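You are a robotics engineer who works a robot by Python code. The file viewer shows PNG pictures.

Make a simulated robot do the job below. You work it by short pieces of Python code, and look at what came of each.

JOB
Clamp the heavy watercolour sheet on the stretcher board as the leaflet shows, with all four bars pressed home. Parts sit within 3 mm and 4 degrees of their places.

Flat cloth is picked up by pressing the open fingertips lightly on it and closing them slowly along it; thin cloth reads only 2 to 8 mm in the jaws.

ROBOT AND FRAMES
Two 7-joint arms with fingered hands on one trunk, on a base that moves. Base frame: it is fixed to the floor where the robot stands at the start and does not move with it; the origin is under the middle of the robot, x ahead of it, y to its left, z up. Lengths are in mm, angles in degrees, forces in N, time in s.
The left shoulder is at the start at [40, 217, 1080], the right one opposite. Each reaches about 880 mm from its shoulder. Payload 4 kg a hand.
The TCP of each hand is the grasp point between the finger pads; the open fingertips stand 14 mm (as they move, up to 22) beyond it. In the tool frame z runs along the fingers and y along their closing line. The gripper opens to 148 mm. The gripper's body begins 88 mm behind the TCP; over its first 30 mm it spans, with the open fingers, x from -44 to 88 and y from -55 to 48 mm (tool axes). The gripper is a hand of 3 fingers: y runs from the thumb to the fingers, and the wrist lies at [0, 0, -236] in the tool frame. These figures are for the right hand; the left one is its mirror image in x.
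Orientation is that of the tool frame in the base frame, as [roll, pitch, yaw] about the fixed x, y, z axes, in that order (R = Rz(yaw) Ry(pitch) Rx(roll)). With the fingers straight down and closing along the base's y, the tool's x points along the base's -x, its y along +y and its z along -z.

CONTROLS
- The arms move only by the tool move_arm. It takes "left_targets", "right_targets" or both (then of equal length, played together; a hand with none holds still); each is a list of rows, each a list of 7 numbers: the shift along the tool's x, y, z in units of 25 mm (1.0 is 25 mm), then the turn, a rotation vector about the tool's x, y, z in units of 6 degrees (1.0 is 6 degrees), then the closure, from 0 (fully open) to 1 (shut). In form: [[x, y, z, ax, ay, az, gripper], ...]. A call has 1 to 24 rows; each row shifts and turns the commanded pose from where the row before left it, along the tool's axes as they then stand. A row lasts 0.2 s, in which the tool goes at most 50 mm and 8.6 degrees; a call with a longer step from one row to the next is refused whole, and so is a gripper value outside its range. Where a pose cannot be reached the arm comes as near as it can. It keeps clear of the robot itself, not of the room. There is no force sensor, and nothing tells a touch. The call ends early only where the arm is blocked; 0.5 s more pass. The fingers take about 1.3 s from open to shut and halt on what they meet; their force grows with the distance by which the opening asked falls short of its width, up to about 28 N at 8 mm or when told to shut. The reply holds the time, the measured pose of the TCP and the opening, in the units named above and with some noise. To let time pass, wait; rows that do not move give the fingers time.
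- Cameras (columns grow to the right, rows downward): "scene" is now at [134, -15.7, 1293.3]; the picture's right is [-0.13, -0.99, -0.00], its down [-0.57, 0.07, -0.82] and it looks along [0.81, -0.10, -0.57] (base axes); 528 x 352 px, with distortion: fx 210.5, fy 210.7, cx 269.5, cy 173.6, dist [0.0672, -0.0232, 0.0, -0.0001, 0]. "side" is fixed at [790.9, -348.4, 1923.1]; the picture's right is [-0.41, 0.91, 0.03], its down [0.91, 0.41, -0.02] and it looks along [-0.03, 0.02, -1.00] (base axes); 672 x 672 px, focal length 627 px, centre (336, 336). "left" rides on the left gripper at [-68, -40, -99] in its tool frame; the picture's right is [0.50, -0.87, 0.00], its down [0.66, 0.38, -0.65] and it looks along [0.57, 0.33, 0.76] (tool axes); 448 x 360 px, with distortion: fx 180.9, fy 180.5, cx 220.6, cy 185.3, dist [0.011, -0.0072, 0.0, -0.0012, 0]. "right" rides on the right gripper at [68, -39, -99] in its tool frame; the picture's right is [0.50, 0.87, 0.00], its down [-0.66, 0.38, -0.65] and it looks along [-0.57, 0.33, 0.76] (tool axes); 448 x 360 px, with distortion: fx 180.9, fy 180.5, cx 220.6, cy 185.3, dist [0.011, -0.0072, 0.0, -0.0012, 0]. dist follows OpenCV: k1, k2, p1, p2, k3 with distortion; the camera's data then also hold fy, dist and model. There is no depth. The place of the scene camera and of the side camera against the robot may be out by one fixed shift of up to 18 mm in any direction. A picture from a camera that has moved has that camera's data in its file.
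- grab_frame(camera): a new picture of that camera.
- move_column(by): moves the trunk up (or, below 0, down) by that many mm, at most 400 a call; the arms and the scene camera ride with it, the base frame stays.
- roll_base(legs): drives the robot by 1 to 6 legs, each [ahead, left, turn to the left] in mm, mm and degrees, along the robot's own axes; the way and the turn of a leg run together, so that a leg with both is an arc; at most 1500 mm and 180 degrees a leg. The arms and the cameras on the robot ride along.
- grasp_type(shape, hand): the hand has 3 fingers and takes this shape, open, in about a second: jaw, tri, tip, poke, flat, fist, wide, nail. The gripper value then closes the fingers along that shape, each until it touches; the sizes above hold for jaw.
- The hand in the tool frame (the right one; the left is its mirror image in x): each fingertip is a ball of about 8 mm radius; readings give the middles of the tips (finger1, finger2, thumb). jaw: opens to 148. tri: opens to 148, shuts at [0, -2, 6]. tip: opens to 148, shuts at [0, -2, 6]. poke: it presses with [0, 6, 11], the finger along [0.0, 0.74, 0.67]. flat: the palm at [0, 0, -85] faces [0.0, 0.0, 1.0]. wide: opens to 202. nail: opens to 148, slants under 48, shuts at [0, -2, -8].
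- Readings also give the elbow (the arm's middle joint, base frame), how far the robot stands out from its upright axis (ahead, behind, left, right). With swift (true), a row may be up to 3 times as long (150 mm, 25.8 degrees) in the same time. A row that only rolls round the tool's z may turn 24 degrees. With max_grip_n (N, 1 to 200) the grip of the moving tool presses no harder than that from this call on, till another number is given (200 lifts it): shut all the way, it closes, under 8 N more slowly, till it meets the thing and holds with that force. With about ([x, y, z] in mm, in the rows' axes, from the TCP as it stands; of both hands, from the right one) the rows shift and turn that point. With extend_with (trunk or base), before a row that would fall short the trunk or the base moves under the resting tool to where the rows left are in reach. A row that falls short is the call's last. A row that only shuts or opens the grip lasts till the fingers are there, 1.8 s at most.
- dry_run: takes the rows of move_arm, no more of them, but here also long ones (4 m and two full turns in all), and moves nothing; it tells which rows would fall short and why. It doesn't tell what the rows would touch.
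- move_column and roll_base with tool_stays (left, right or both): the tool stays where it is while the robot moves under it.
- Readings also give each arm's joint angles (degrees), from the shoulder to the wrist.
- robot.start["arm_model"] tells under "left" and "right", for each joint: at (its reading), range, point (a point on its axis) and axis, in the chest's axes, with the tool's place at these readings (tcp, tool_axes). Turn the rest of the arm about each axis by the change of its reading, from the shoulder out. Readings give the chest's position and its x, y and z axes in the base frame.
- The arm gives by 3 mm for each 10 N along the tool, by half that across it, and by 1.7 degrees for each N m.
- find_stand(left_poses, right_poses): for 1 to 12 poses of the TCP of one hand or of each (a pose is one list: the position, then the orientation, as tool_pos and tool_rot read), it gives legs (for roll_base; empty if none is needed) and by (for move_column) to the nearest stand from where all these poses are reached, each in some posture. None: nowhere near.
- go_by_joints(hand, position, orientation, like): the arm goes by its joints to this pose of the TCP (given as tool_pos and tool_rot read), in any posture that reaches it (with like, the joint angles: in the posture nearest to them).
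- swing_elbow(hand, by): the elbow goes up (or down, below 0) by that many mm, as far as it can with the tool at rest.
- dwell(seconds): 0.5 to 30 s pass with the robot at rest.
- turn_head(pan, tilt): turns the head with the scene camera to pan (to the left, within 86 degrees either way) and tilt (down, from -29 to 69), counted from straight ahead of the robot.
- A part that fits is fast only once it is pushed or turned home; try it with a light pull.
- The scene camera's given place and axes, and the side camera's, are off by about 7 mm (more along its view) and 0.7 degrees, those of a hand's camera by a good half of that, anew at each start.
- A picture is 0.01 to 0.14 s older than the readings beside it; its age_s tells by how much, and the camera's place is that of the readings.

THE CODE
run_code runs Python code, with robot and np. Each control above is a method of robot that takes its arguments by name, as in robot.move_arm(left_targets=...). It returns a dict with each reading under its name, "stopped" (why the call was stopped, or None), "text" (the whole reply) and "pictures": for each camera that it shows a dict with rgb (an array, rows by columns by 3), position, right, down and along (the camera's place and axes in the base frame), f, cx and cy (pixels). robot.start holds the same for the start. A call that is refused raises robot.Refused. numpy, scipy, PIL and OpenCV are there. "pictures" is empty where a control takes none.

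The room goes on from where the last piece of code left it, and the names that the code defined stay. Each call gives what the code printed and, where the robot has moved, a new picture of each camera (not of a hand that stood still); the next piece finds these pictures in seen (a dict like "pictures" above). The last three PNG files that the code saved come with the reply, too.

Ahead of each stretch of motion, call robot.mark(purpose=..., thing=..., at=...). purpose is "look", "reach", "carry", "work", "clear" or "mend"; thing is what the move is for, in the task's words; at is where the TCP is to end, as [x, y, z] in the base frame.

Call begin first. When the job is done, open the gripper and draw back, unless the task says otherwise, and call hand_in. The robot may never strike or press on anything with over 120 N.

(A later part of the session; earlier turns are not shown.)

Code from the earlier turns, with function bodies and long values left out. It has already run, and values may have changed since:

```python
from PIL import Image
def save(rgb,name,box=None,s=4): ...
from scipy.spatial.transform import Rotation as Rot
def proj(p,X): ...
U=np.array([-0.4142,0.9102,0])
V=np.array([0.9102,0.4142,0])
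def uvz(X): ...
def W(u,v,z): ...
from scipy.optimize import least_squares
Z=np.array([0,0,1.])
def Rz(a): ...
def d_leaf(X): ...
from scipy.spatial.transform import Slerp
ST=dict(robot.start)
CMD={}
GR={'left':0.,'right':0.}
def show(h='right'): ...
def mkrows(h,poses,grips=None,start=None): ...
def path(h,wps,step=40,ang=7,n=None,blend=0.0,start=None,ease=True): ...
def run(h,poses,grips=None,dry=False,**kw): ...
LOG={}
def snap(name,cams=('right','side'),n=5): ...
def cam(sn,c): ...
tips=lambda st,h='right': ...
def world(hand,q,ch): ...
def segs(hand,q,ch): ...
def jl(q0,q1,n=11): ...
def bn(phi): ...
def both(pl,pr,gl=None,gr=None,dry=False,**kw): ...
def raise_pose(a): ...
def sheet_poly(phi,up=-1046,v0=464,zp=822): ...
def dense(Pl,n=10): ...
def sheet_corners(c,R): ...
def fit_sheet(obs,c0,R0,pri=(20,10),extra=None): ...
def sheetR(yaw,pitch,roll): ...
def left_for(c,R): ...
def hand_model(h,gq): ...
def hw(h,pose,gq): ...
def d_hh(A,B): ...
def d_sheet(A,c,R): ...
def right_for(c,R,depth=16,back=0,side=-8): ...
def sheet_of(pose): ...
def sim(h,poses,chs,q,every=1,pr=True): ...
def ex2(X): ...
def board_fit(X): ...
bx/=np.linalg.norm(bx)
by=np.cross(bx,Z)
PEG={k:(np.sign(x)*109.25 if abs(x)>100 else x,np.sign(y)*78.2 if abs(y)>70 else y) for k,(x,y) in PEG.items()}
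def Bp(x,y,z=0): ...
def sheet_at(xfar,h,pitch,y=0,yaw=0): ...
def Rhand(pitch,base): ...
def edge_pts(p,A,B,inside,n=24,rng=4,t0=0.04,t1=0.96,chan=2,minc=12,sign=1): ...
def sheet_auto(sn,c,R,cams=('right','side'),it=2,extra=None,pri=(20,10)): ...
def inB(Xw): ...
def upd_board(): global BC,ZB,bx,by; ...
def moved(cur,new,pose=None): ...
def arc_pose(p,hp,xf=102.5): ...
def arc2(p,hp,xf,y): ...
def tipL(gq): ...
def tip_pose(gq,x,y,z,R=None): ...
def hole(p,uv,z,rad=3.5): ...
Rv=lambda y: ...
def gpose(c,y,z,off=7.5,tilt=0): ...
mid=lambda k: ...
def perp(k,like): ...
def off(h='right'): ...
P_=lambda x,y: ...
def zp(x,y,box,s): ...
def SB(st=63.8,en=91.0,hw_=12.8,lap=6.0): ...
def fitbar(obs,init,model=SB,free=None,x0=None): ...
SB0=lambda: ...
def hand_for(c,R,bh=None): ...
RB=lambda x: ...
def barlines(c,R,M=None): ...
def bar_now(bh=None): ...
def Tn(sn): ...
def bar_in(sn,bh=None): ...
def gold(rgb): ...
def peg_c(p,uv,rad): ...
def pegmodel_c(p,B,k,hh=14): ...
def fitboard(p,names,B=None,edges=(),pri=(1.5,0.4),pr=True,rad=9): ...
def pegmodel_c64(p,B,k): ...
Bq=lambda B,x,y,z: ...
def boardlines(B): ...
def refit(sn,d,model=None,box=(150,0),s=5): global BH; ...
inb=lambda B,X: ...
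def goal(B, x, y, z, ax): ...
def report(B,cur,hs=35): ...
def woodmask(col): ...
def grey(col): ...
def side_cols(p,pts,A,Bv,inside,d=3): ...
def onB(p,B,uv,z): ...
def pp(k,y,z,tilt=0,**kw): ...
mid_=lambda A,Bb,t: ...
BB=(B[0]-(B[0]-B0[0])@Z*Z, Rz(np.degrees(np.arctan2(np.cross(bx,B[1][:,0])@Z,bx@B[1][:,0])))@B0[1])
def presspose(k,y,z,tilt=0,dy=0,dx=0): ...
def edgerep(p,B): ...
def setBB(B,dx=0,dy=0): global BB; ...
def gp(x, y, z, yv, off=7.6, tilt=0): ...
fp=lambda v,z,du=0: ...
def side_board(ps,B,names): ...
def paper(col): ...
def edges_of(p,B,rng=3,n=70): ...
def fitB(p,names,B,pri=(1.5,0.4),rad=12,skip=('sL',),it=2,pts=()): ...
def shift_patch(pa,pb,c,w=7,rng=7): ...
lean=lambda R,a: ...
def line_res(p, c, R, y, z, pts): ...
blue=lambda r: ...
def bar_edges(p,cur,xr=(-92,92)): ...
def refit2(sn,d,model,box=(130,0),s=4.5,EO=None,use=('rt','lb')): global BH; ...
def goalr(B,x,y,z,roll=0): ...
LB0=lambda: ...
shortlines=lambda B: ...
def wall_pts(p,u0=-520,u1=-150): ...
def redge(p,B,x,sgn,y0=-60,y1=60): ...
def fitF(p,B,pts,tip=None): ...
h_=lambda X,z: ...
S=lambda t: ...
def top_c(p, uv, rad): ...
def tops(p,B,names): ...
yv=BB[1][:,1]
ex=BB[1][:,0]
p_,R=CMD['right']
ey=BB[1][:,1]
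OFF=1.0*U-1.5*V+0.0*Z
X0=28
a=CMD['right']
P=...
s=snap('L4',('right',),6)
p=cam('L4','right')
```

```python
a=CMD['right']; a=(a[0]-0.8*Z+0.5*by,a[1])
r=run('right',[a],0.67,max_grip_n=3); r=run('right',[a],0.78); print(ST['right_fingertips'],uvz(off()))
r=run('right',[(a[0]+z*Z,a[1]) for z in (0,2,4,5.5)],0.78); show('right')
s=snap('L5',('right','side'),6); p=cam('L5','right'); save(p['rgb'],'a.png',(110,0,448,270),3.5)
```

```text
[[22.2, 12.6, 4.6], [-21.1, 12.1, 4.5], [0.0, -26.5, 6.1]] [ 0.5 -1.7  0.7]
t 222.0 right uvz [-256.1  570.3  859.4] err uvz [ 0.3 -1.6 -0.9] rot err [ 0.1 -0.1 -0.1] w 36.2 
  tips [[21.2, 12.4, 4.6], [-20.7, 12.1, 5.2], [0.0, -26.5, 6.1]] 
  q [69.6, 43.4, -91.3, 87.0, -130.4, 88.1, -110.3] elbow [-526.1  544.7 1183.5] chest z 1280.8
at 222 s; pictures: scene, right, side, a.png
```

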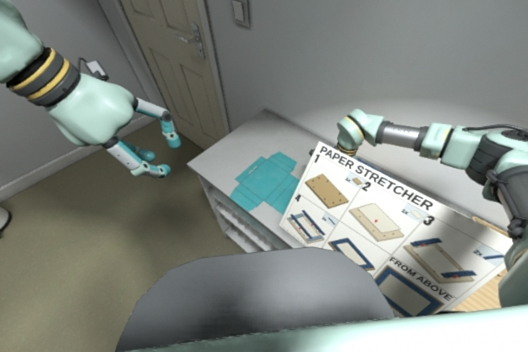

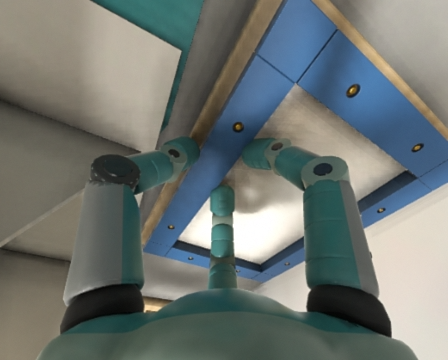

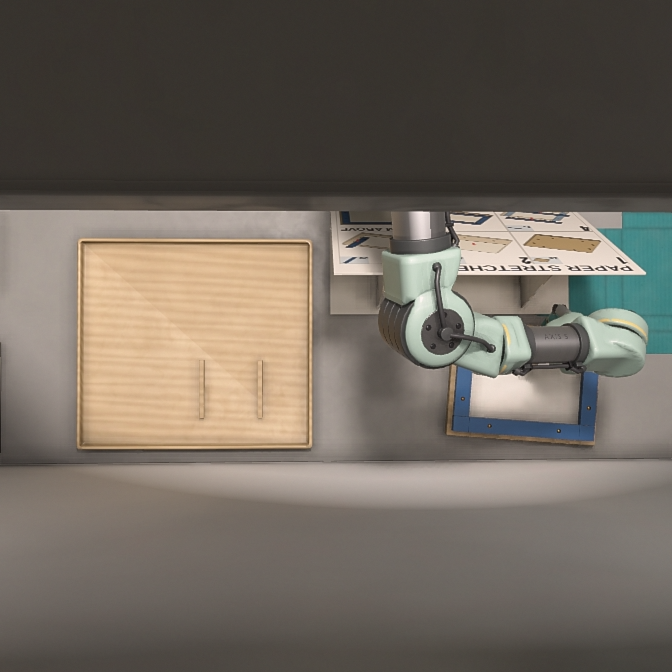

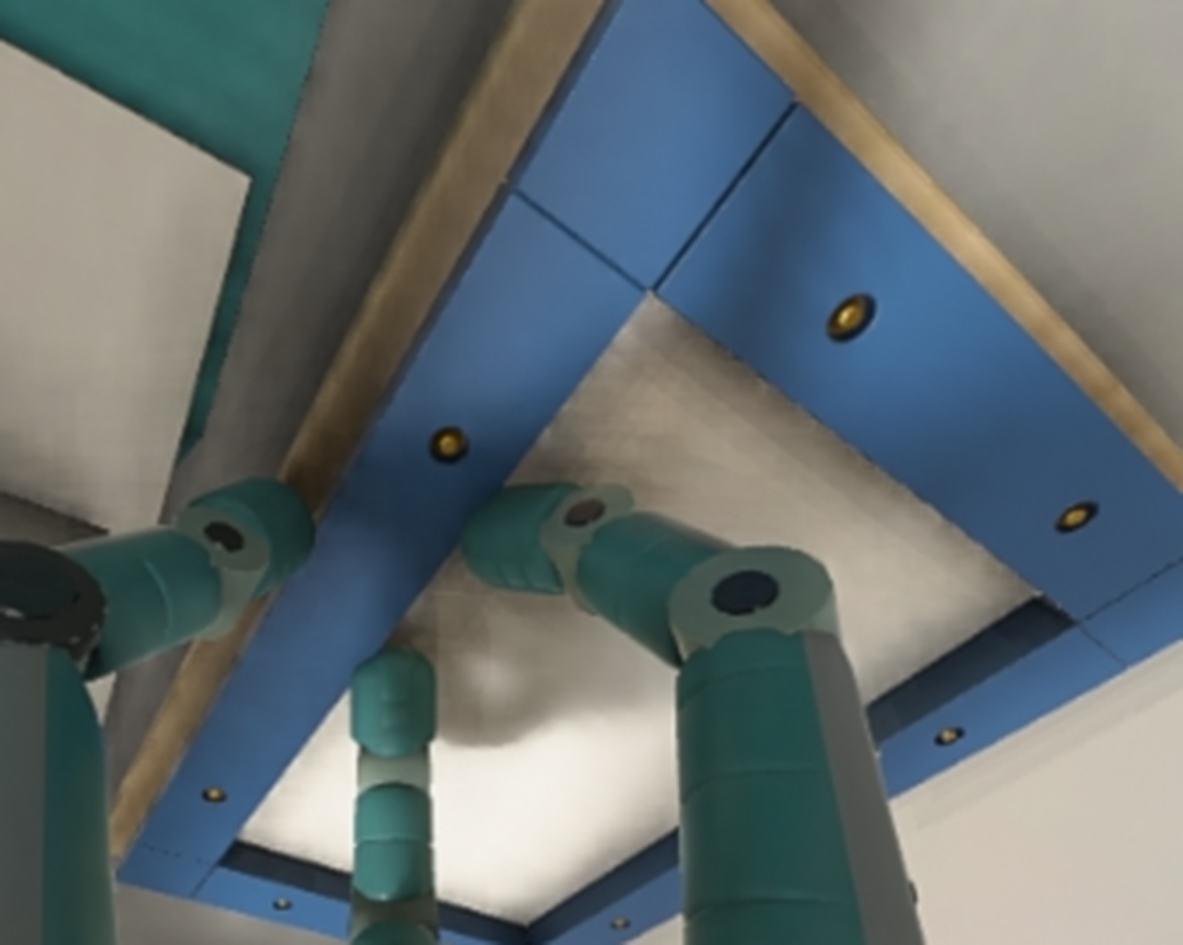

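```python
a=CMD['right']
pre=[(a[0]-2.5*Z,a[1]),(a[0]-4.5*Z,a[1]),(a[0]-4.5*Z,a[1]),(a[0]-2*Z,a[1]),(a[0]+10*Z,a[1]),(a[0]+32*Z+6*V,a[1])]
Re=Rz(-45)@a[1]; sl=Slerp([0,1],Rot.from_matrix([a[1],Re])); S=lambda t:sl(t).as_matrix()
P=pre+path('right',[(W(-300,615,950),S(0.03)),(W(-560,615,985),S(0.5)),(W(-770,570,1000),Re)],step=46,blend=50,start=pre[-1])
gr=[0.78,0.78,0.66,0.66,0.66,0.66]+list(np.interp(np.arange(len(P)-6),[0,2,10],[0.66,0.6,0]))
ch=(np.array(ST['chest position']),Rz(ST['robot x, y, heading'][2]))
q=sim('right',P,ch,np.array(ST['right_joint angles']),every=4)
H_=[hw('right',pz,g_) for pz,g_ in zip(P,gr)]
print(len(P),[int(max(uvz(X_)[:,1]+r_)) for X_,r_ in H_],[int(min(d_leaf(X_)-r_)) for X_,r_ in H_])
d=robot.dry_run(right_targets=mkrows('right',P,gr)); print(d['text'])
```

```text
[  68.9   43.1  -91.2   85.2 -129.8   87.4 -111.3] 0.0 {'up': 106, 'fore': 88, 'hand': 92, 'wall': 198, 'elbow': [-520.0, 541.0, 1180.0]}
   [  70.3   43.7  -91.2   86.5 -129.6   88.8 -111.4] 0.0 {'up': 112, 'fore': 92, 'hand': 91, 'wall': 198, 'elbow': [-522.0, 543.0, 1187.0]}
   [  78.7   57.3  -90.9   94.5 -125.9   96.2 -117.6] 0.0 {'up': 160, 'fore': 163, 'hand': 133, 'wall': 156, 'elbow': [-601.0, 551.0, 1239.0]}
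   [  77.9   83.6  -90.   108.2 -123.5   94.9 -115.4] 0.0 {'up': 210, 'fore': 171, 'hand': 135, 'wall': 155, 'elbow': [-755.0, 495.0, 1268.0]}
   [  77.9  108.2  -92.6  110.4 -117.9   90.2 -118.9] 0.0 {'up': 290, 'fore': 188, 'hand': 123, 'wall': 181, 'elbow': [-861.0, 385.0, 1299.0]}
   [  78.2  118.2  -94.5  106.1 -114.7   88.6 -123.8] 0.0 {'up': 317, 'fore': 226, 'hand': 171, 'wall': 200, 'elbow': [-890.0, 329.0, 1309.0]}
20 [633, 633, 633, 633, 633, 639, 651, 667, 675, 677, 677, 677, 677, 679, 679, 677, 675, 667, 662, 660] [30, 29, 29, 30, 31, 44, 61, 81, 85, 85, 85, 85, 85, 83, 77, 70, 65, 77, 93, 101]
every row is in reach
right fingertips at the last pose, as now bent (base frame): [[856.0, -451.0, 995.0], [839.0, -488.0, 995.0], [812.0, -453.0, 994.0]]
at 222 s; pictures: scene, side
```

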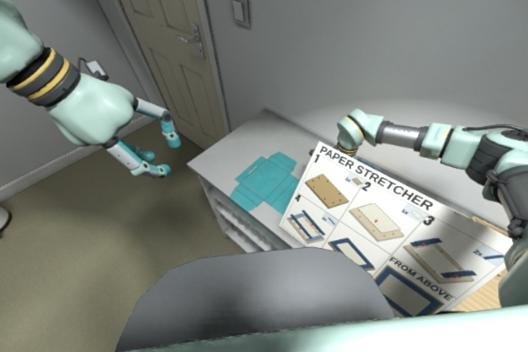

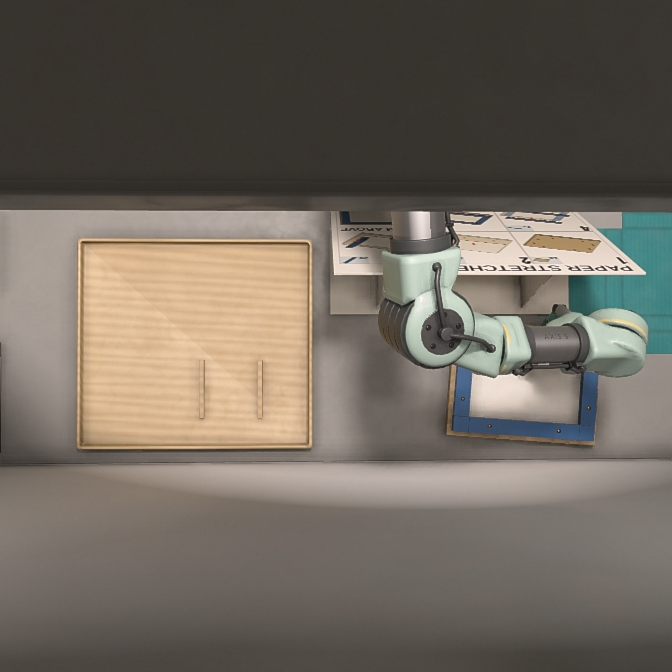

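```python
robot.mark(purpose='clear',thing='stretcher board',at=[float(x) for x in P[-1][0]])
gl=list(np.interp(np.arange(len(P)),[0,8,16],[GR['left'],GR['left'],0]))
r=both([CMD['left']]*len(P),P,gl,gr,max_grip_n=200); show('right'); print(ST['left_width'])
s=snap('M0',('side','left','right'),8); ps=cam('M0','side')
cs={k:top_c(ps,proj(ps,Bq(BB,*PEG[k],13.3))[0],4) for k in PEG}
f=lambda x:np.concatenate([proj(ps,Bq((BB[0]+x[0]*bx+x[1]*by,Rz(x[2])@BB[1]),*PEG[k],13.3))[0]-cs[k] for k in PEG])
s_=least_squares(f,np.zeros(3)); Bf=(BB[0]+s_.x[0]*bx+s_.x[1]*by,Rz(s_.x[2])@BB[1])
print('board from its start',inB(Bf[0]).round(1),np.degrees(np.arctan2(Bf[1][:,0]@by,Bf[1][:,0]@bx)).round(2))
print({k:(onB(ps,Bf,[cs[k]],13.3)[0][:2]-PEG[k]).round(1).tolist() for k in PEG})
save(ps['rgb'],'a.png',(430,305,620,460),6)
st0=LOG['start']['side']['rgb']; Image.fromarray(np.vstack([st0[205:480],ps['rgb'][205:480]]).astype(np.uint8)).resize((1344,1100),Image.LANCZOS).save('b.png')
save(s['left']['rgb'],'c.png',(290,0,420,110),8)
```

```text
t 227.8 right uvz [-769.9  569.   999.3] err uvz [ 0.1 -1.  -0.7] rot err [ 0.1 -0.1 -0.1] w 146.8 
  tips [[70.6, 41.6, 6.9], [-71.0, 41.5, 6.0], [-0.5, -81.8, 6.0]] 
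  q [78.3, 118.5, -94.4, 106.9, -114.6, 88.2, -123.2] elbow [-892.1  330.  1315.5] chest z 1283.0
145.5
board from its start [2.6 0.7 0. ] 1.02
{'pN1': [-0.3, -0.3], 'pN2': [0.4, -0.7], 'pL1': [0.5, 0.1], 'pL2': [0.3, 0.1], 'pF2': [0.2, 0.1], 'pF1': [-0.3, -0.2], 'pR2': [-0.5, 0.3], 'pR1': [-0.1, 0.1]}
at 228 s; pictures: scene, right, left, side, a.png, b.png, c.png
```

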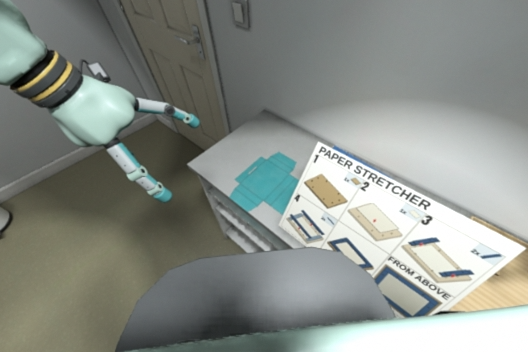

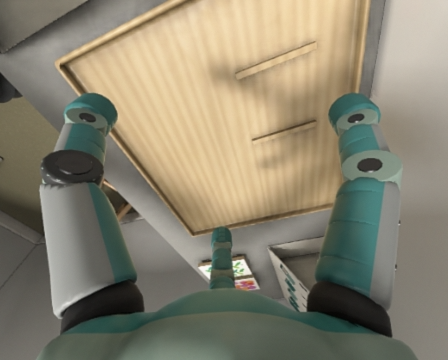

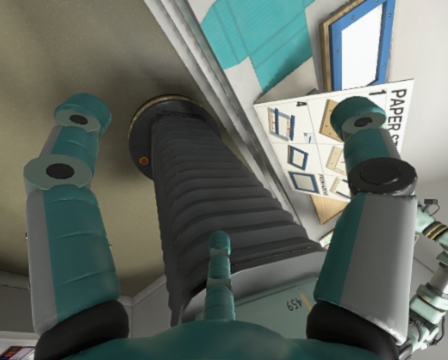

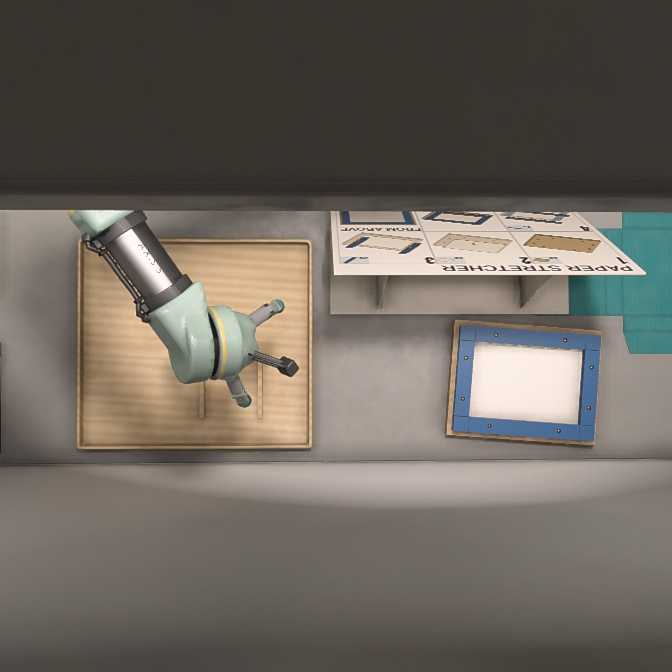

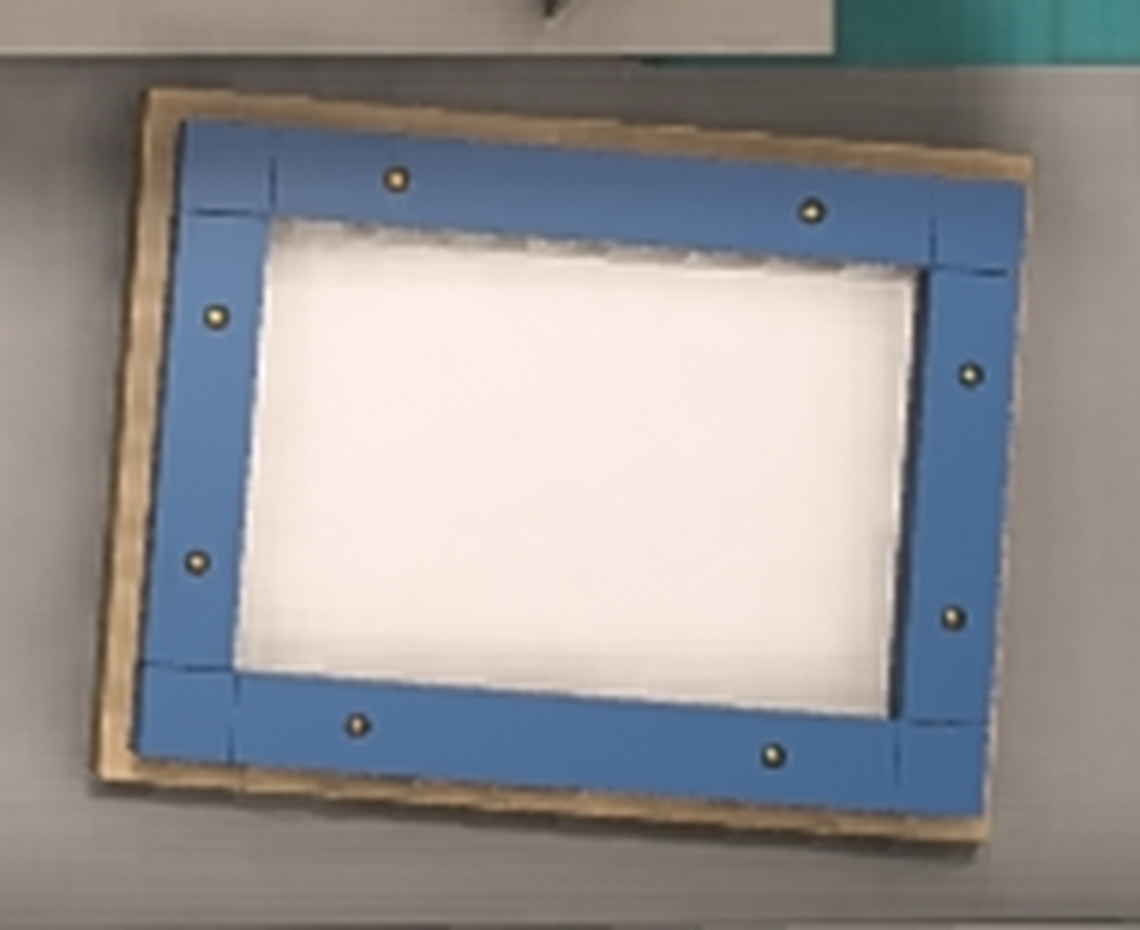

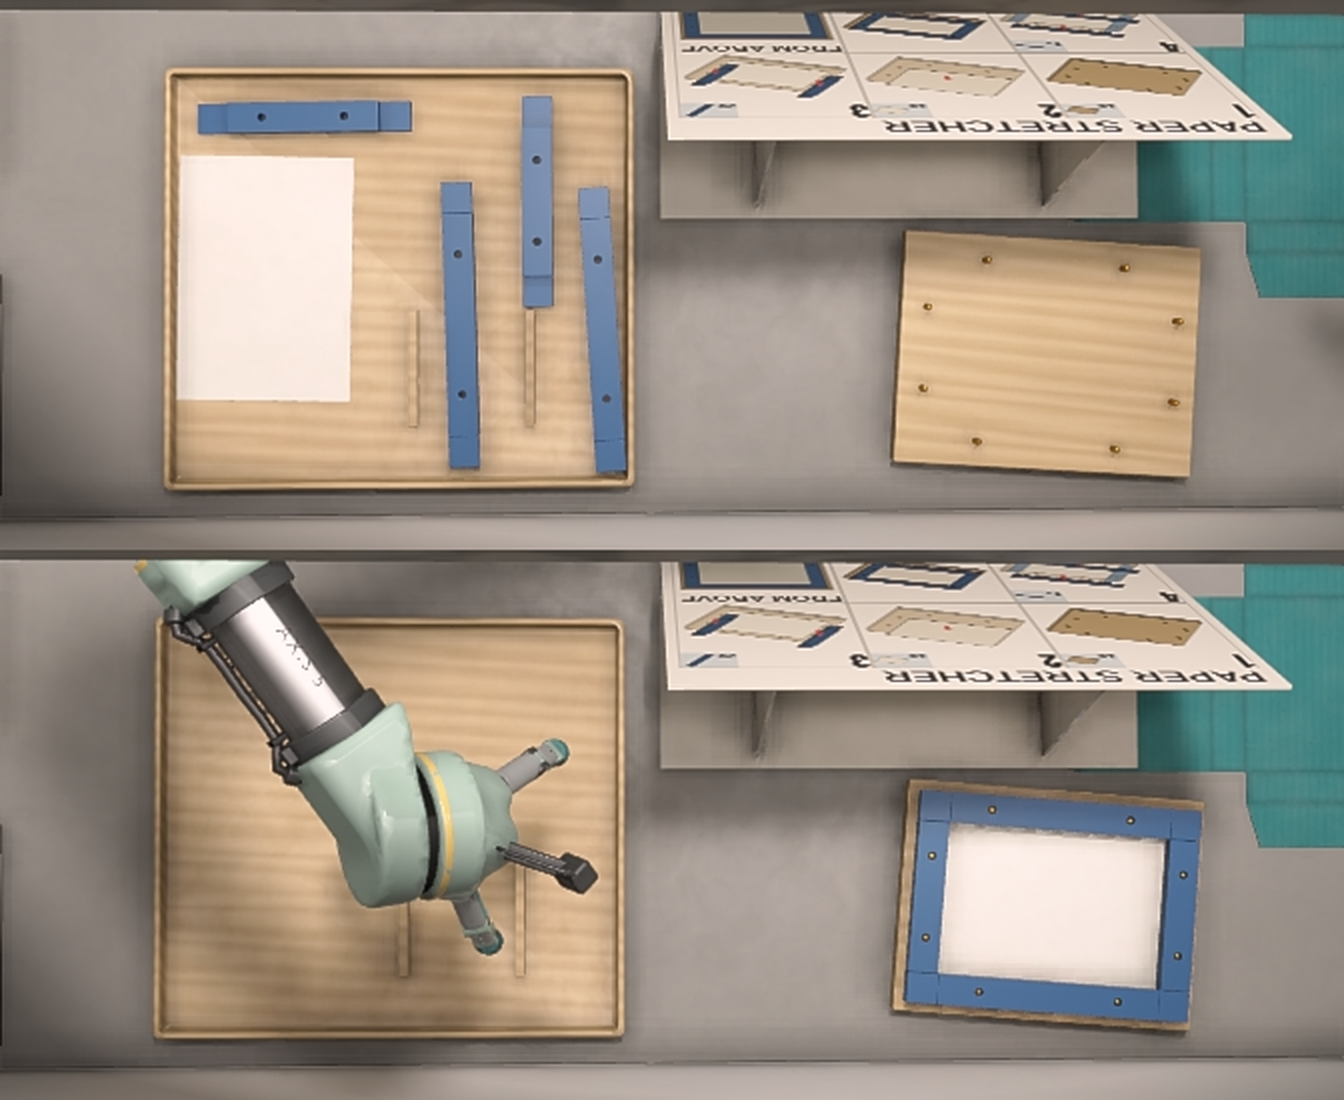

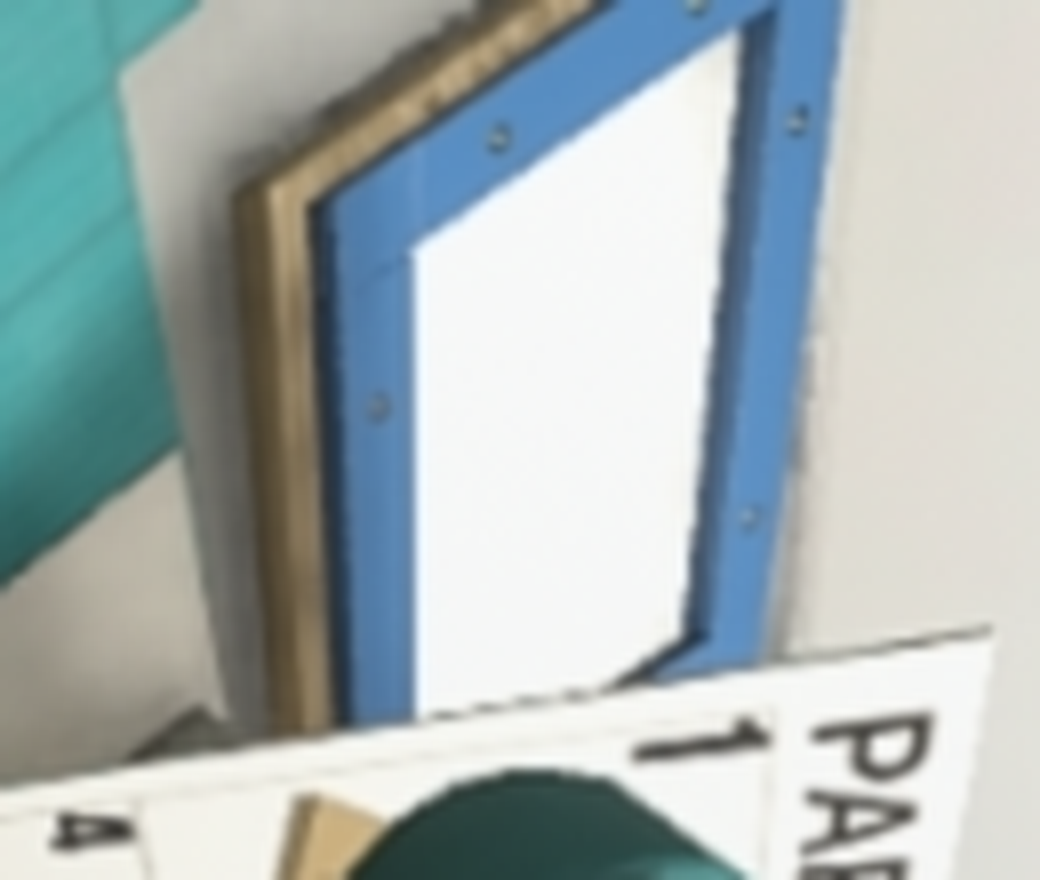

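Request:
hand_in()

```text
Handed in.
```

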